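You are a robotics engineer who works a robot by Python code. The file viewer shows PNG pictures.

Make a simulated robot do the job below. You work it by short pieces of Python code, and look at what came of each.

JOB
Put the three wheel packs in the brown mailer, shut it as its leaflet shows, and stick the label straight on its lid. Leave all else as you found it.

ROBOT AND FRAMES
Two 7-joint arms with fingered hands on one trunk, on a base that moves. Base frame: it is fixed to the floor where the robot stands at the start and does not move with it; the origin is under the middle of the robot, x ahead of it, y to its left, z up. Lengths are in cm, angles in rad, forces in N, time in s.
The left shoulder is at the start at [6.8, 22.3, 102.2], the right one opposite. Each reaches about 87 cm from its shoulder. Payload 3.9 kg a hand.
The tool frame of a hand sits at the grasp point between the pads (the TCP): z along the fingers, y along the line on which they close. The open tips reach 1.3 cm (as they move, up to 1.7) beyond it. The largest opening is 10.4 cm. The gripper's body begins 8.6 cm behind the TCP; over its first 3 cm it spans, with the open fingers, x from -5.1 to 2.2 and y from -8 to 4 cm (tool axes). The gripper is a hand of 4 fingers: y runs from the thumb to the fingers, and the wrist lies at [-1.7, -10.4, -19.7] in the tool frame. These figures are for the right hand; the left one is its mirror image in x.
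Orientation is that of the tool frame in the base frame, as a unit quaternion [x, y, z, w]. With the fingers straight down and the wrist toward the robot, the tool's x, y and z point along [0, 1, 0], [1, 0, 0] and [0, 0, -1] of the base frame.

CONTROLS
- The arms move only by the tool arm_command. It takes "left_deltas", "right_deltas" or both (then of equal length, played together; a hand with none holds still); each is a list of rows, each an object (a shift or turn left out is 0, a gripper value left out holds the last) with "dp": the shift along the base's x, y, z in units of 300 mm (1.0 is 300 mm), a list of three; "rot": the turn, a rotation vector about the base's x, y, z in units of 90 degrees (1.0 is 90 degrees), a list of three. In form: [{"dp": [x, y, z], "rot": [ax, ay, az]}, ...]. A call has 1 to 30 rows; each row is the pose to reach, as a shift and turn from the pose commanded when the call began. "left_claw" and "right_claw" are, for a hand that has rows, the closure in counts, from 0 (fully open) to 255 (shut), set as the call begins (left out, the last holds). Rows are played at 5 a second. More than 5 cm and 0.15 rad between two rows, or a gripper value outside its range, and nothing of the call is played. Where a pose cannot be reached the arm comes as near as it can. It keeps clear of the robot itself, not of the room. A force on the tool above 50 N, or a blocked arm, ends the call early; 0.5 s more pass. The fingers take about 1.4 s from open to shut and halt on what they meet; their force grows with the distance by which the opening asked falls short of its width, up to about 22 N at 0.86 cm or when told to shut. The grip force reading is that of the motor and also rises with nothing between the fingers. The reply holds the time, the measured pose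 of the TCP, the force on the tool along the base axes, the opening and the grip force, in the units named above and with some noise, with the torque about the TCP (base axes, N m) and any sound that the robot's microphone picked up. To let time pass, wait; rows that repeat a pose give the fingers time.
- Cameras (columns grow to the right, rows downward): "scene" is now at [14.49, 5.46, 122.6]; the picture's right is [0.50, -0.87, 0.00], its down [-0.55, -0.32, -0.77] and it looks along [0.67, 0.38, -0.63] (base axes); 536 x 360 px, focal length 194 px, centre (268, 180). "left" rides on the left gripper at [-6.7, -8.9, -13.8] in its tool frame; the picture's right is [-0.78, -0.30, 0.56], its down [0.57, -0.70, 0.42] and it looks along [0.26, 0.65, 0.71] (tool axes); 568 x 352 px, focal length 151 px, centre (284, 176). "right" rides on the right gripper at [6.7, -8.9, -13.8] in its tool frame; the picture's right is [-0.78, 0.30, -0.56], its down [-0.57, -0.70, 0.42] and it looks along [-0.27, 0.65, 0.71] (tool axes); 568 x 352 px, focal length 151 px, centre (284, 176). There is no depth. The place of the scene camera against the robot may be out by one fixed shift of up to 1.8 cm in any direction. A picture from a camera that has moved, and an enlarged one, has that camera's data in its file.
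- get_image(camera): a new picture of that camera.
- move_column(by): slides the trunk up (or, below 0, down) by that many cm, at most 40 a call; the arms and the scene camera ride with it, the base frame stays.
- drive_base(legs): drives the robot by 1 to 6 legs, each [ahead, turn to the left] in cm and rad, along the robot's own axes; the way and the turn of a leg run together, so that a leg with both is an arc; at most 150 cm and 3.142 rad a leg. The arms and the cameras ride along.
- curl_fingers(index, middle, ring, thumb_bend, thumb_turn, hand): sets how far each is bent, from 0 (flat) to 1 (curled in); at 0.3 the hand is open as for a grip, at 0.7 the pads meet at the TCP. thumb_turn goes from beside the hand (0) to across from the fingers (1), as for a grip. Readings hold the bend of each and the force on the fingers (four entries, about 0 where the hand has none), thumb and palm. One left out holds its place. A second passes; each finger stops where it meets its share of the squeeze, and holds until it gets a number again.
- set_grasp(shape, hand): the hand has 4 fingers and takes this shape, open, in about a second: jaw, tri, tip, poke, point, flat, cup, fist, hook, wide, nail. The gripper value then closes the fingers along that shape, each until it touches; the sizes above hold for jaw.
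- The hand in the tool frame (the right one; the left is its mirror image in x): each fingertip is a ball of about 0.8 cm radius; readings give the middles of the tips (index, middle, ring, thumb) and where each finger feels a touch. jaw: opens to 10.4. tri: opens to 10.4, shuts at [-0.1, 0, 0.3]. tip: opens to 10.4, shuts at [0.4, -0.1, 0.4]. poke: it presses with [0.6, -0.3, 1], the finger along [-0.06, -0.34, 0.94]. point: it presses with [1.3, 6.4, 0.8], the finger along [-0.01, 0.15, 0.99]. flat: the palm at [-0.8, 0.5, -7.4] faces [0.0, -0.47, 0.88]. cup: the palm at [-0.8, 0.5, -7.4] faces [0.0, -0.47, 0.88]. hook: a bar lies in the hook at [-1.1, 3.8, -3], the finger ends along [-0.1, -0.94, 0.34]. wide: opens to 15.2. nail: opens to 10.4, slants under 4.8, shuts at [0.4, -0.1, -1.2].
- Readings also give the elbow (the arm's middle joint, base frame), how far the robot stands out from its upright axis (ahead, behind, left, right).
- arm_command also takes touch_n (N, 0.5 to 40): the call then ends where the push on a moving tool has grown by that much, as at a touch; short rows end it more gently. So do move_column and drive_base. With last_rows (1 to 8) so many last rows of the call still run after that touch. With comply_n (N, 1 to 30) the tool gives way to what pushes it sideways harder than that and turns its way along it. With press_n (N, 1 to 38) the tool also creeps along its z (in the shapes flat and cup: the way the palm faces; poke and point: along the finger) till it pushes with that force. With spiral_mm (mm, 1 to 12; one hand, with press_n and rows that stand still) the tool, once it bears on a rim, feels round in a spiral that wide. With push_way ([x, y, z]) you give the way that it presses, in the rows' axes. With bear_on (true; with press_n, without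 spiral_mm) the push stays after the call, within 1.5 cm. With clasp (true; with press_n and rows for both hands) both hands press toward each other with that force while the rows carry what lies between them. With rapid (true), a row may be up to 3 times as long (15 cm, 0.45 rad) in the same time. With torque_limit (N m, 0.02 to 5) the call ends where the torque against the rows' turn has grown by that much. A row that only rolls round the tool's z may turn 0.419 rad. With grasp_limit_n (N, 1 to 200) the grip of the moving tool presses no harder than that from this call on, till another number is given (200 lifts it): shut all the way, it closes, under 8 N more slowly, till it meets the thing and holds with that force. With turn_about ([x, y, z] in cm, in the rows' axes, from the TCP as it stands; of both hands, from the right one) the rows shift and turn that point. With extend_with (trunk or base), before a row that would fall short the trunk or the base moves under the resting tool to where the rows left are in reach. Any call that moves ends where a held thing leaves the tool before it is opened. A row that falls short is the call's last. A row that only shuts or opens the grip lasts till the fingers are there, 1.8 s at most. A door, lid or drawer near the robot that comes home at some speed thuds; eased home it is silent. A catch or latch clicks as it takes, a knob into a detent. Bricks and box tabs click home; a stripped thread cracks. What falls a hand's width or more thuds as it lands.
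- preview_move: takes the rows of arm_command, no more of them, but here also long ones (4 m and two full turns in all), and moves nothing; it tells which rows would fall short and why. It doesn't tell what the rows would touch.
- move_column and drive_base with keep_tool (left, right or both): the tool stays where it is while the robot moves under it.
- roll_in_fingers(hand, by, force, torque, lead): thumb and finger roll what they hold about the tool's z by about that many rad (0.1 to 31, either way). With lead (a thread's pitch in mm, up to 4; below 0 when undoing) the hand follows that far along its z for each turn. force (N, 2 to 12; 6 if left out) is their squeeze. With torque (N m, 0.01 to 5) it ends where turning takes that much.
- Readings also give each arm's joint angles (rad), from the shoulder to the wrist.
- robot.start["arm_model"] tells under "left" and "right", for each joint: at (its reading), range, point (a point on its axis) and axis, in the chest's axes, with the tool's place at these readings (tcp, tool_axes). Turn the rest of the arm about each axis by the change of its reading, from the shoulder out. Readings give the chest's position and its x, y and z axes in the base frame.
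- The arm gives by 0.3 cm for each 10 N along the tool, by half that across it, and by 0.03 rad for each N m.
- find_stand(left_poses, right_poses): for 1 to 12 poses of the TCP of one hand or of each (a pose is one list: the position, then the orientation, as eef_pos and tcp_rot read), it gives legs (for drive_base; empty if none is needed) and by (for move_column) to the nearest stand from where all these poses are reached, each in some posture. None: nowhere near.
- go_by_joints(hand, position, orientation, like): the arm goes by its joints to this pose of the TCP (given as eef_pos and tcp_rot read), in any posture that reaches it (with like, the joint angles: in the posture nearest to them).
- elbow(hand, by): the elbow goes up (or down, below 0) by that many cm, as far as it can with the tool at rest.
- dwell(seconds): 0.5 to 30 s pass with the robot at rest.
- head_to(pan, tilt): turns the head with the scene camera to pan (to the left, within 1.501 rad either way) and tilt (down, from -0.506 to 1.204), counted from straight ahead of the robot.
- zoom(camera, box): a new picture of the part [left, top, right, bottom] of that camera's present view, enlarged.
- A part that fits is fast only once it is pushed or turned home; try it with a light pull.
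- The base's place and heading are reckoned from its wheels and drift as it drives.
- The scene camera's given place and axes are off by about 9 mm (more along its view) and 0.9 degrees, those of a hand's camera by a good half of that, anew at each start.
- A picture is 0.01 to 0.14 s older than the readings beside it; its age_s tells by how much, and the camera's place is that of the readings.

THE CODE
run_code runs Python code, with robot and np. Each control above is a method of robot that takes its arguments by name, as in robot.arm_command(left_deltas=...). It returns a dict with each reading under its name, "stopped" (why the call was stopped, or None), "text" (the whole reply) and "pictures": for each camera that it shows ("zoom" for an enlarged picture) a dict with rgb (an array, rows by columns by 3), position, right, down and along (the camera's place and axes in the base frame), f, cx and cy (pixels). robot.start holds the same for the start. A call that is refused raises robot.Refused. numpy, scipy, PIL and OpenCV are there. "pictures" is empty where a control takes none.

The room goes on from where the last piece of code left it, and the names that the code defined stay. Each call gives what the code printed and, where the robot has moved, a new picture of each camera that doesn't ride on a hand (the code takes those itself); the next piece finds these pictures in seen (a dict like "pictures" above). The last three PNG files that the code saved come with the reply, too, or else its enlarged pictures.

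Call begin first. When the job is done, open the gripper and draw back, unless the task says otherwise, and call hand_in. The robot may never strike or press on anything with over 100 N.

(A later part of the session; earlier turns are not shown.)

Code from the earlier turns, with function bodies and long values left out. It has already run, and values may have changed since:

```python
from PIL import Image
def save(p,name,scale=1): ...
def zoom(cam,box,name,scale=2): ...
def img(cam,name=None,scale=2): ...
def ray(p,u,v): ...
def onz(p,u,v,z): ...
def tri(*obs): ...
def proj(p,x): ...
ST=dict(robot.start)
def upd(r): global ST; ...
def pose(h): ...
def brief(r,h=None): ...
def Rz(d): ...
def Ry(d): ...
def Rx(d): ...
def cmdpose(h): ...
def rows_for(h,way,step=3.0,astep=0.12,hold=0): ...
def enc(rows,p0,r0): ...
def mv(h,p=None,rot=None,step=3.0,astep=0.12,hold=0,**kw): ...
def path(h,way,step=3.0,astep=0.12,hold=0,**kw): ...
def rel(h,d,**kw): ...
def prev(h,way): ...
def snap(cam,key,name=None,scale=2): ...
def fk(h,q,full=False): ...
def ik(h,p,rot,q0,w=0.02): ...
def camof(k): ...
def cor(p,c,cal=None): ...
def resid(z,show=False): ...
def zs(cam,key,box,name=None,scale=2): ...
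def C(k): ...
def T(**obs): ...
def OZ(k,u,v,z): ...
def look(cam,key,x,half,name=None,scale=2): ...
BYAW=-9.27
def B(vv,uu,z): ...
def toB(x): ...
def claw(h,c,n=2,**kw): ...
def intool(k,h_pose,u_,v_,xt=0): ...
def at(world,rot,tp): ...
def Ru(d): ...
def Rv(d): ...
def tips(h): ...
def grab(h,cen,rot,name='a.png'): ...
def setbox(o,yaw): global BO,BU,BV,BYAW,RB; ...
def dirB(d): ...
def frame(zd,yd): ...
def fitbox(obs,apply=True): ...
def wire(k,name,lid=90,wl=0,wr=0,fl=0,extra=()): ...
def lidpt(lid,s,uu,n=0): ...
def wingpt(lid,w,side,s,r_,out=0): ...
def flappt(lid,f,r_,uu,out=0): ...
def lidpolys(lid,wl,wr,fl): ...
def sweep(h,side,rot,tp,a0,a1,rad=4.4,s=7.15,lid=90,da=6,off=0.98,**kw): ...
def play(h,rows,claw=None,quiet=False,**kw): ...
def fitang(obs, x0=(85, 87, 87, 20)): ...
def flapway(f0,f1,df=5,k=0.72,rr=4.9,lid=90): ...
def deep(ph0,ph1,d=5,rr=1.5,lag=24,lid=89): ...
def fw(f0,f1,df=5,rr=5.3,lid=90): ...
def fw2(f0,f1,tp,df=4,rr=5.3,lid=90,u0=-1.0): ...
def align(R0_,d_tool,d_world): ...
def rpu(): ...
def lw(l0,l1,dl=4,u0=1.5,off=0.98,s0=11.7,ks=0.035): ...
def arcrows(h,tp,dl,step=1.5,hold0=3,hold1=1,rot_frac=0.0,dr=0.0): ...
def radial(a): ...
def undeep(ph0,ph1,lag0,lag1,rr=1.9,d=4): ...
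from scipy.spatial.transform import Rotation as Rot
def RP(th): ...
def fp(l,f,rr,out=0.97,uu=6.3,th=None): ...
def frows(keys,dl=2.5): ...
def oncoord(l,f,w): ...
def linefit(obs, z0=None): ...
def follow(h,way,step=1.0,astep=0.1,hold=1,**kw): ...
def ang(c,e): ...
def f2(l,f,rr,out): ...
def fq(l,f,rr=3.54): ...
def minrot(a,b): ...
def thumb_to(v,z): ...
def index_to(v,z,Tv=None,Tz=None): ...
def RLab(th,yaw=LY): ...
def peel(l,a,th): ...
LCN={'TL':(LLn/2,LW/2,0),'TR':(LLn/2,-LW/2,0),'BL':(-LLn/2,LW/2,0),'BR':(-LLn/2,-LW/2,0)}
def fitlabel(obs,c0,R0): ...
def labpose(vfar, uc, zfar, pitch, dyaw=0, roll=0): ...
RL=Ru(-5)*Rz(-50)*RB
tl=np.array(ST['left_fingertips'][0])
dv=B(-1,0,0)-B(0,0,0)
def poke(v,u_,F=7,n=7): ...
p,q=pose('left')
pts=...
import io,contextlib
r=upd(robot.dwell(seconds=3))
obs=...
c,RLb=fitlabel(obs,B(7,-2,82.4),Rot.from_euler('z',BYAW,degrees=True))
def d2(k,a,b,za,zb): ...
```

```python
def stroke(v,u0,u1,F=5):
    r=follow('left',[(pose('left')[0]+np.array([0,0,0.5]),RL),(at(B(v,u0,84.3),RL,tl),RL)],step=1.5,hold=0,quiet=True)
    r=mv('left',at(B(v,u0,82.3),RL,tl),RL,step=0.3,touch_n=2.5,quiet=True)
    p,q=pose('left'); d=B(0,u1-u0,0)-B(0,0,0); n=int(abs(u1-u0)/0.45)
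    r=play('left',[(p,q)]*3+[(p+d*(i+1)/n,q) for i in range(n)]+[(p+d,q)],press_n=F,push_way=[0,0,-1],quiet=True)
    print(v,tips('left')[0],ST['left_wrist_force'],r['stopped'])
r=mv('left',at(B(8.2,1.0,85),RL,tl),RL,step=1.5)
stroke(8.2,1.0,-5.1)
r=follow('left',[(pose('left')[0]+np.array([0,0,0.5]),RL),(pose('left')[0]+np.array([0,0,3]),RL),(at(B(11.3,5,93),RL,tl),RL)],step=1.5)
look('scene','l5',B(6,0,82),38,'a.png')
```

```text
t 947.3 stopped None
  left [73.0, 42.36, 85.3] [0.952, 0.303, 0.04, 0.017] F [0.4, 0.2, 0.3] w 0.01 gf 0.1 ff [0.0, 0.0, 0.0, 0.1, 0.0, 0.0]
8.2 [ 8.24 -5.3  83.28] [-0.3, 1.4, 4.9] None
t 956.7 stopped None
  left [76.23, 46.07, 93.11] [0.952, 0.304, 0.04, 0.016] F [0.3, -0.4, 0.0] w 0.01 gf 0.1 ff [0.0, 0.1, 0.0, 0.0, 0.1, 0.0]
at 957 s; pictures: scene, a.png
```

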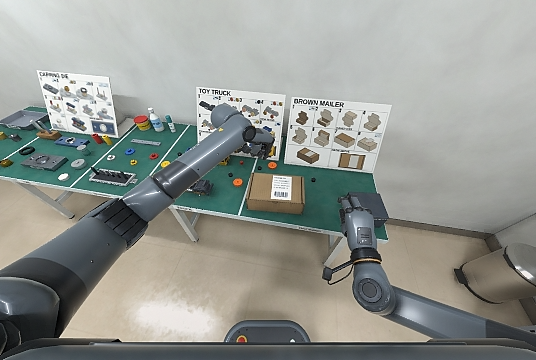

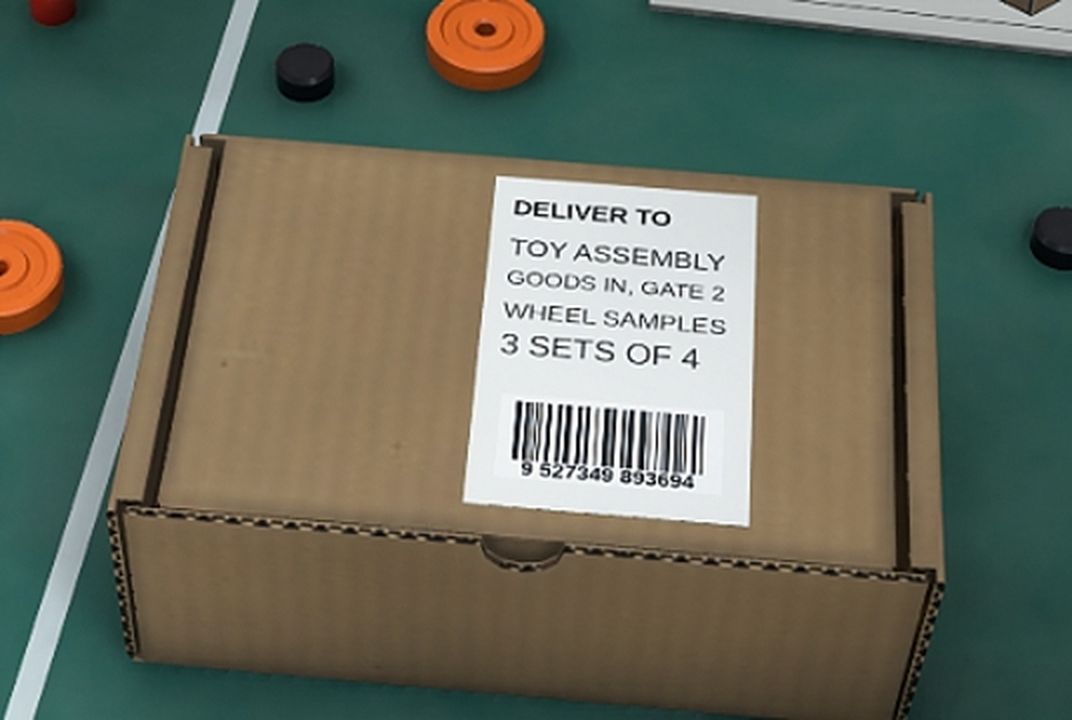

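```python
r=mv('left',at(B(12.1,1.6,85),RL,tl),RL,step=1.5)
for i,v_ in enumerate((12.1,10.8,9.5,7.0,5.8,4.6,3.3,2.1)):
    a,b=(1.6,-4.7) if i%2==0 else (-4.7,1.6)
    stroke(v_,a,b,F=6)
r=follow('left',[(pose('left')[0]+np.array([0,0,0.5]),RL),(pose('left')[0]+np.array([0,0,3]),RL),(at(B(11.3,5,93),RL,tl),RL)],step=1.5)
look('scene','l1',B(6,0,82),38,'a.png')
look('left','l4',B(6.6,0,83),140,'c.png')
```

```text
t 958.3 stopped None
  left [76.33, 42.43, 85.65] [0.952, 0.304, 0.04, 0.014] F [0.0, 0.5, 0.4] w 0.01 gf 0.1 ff [0.0, 0.1, 0.1, 0.0, 0.0, 0.1]
12.1 [12.1  -4.43 83.33] [-0.5, 3.0, 5.4] None
10.8 [10.88  1.24 83.52] [-1.0, -1.6, 5.9] None
9.5 [ 9.28 -4.21 83.54] [0.3, -0.6, 1.7] None
7.0 [ 7.07  1.36 83.18] [-1.2, -1.5, 6.0] None
5.8 [ 5.85 -4.5  83.26] [1.3, 2.6, 6.1] None
4.6 [ 4.93  1.16 83.06] [-1.2, -3.0, 6.8] None
3.3 [ 3.26 -4.48 83.04] [0.8, 1.5, 6.2] None
2.1 [ 2.26  1.14 82.96] [0.3, -2.0, 4.2] None
t 1013.0 stopped None
  left [76.22, 46.28, 93.4] [0.952, 0.304, 0.039, 0.015] F [0.0, -0.8, 0.0] w 0.01 gf 0.2 ff [0.0, 0.0, 0.0, 0.1, 0.0, 0.0]
at 1013 s; pictures: scene, a.png, c.png
```

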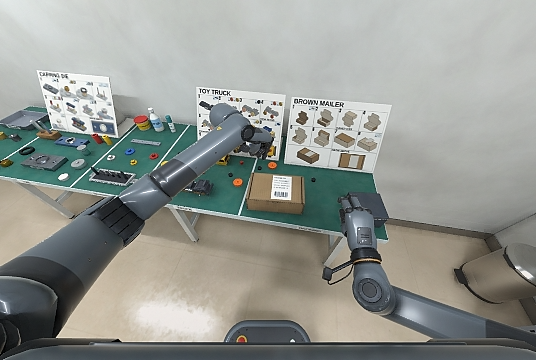

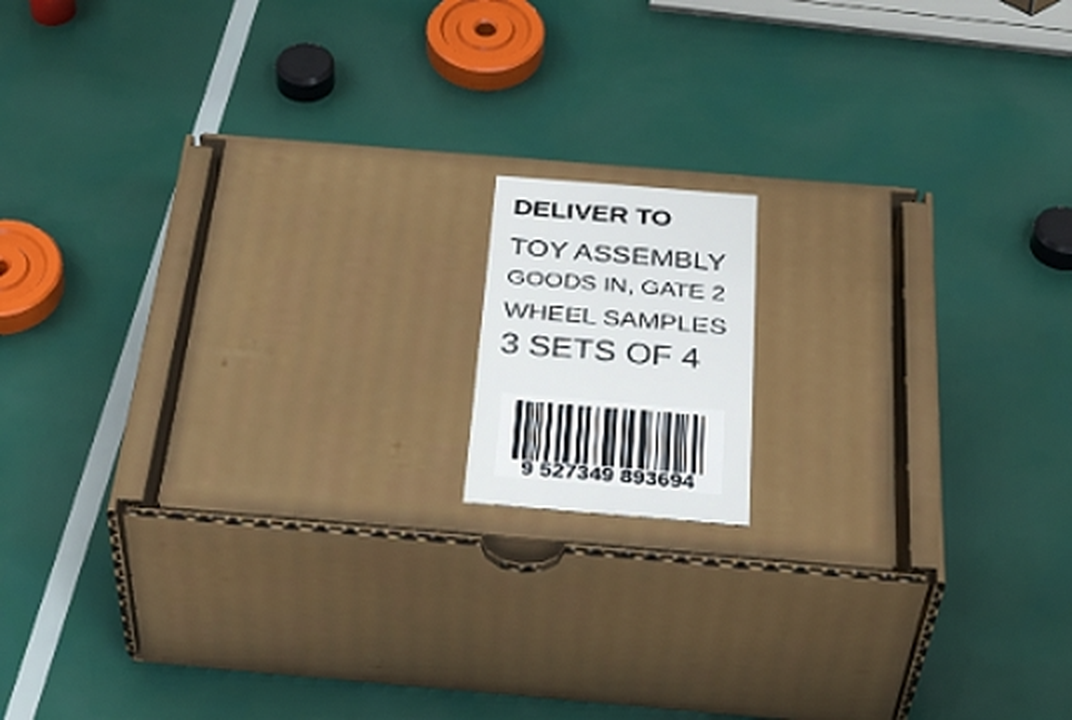

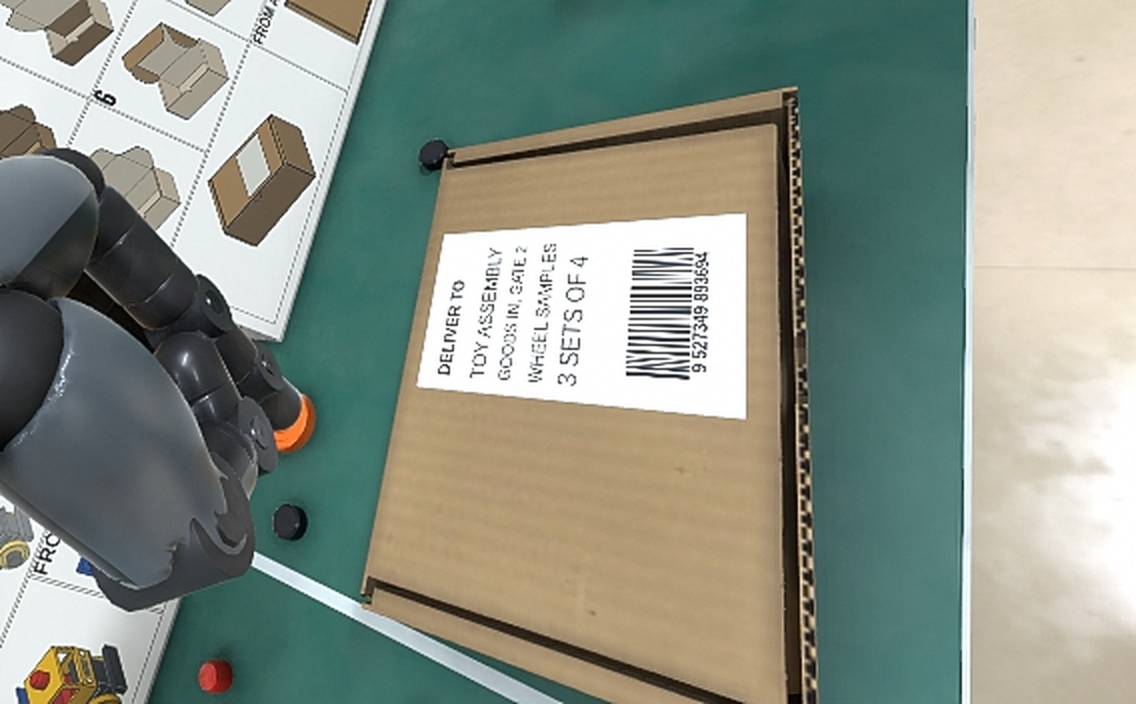

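```python
r=path('left',[(np.array([70,56,100.]),RL),(np.array([52,66,100.]),RL)],step=3)
r=upd(robot.set_grasp(shape='jaw',hand='left'))
p,q=pose('right')
r=mv('right',np.array([48,12,94.]),q,step=3)
r=upd(robot.set_grasp(shape='jaw',hand='right'))
r=upd(robot.dwell(seconds=30))
print(ST['left_eef_pos'],ST['right_eef_pos'],ST['left_gripper_width'],ST['right_gripper_width'],ST['left_joint angles'],ST['right_joint angles'])
look('scene','l1',B(6,0,82),38,'a.png')
zs('scene','all',[120,80,400,268],'b.png',2)
Image.fromarray(robot.start['pictures']['scene']['rgb']).resize((1072,720),Image.LANCZOS).save('c.png')
```

```text
t 1015.9 stopped None
  left [51.67, 65.84, 100.08] [0.953, 0.3, 0.043, 0.017] F [0.5, -0.9, 0.4] w 0.01 gf 0.1 ff [0.1, 0.0, 0.0, 0.0, 0.0, 0.0]
t 1018.1 stopped None
  right [48.16, 11.76, 93.94] [0.641, 0.612, 0.322, 0.333] F [0.0, -0.6, -0.5] w 1.8 gf 0.1 ff [0.0, 0.0, 0.0, 0.1, 0.0, 0.1]
[51.77, 65.72, 99.93] [48.19, 11.78, 93.92] 9.6 9.55 [-0.18, 1.058, 0.077, 2.505, 1.271, -1.203, -0.257] [-0.41, 1.593, -0.857, 2.155, -1.449, -1.312, 2.599]
at 1050 s; pictures: scene, a.png, b.png, c.png
```

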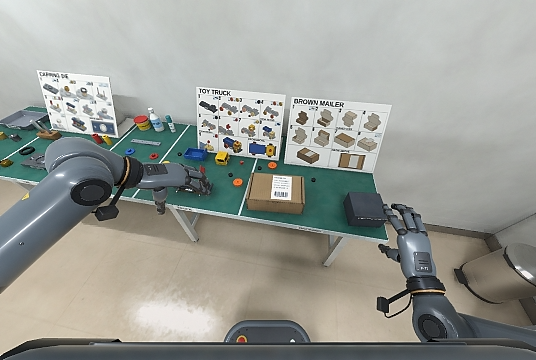

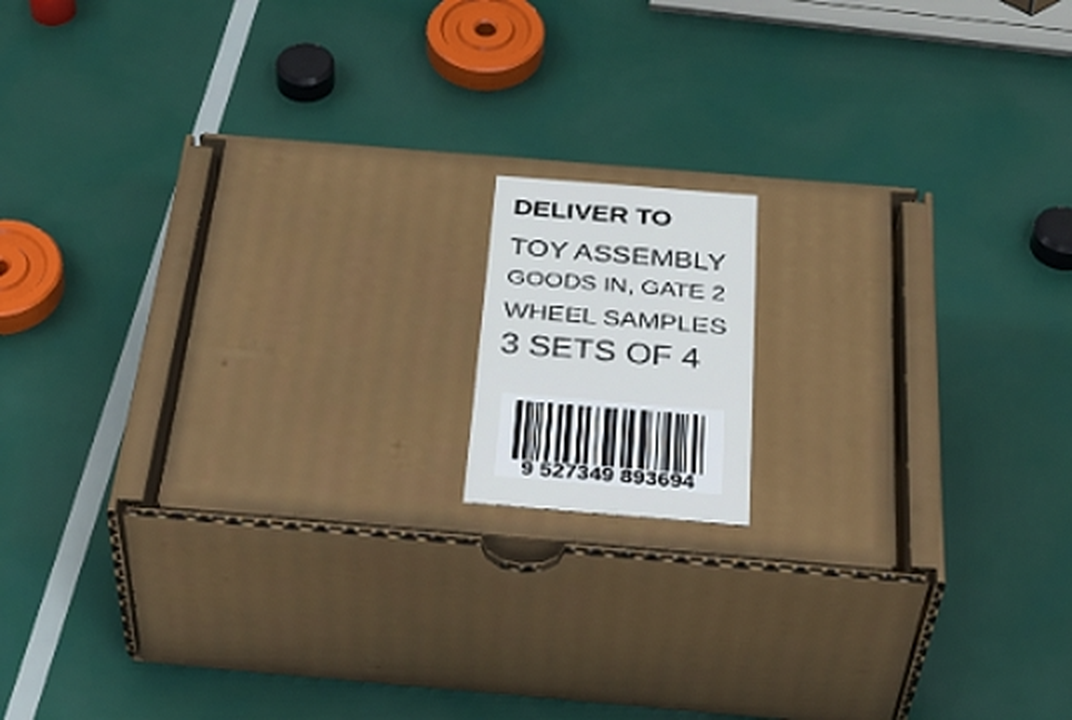

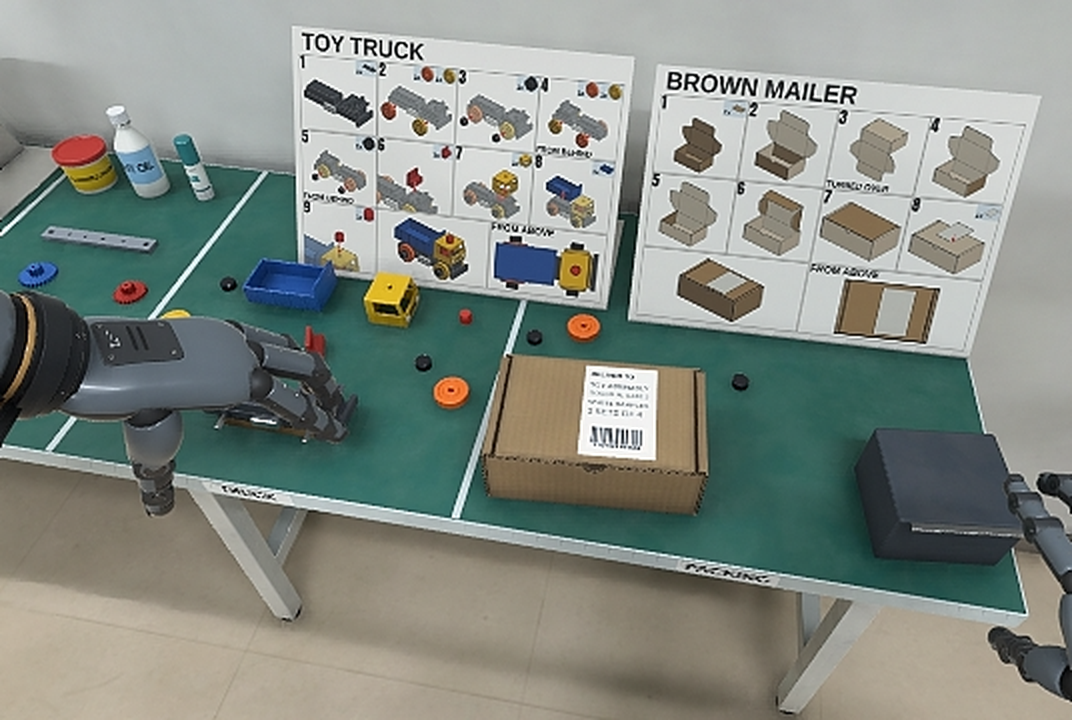

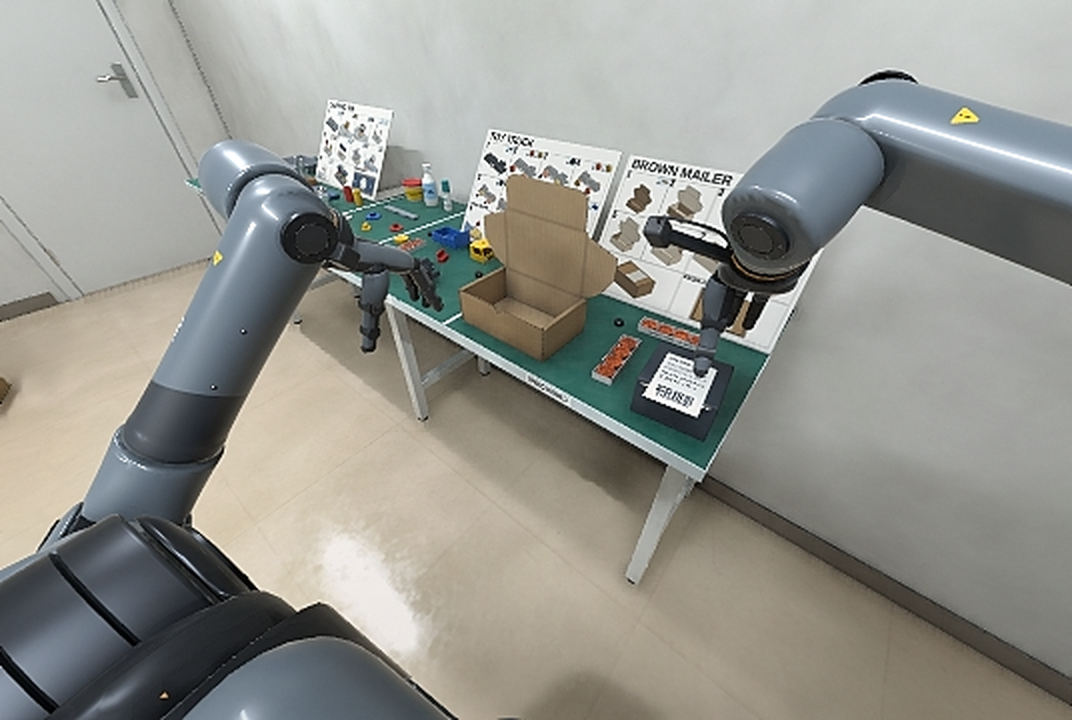

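Request:
hand_in()

```text
Handed in.
```

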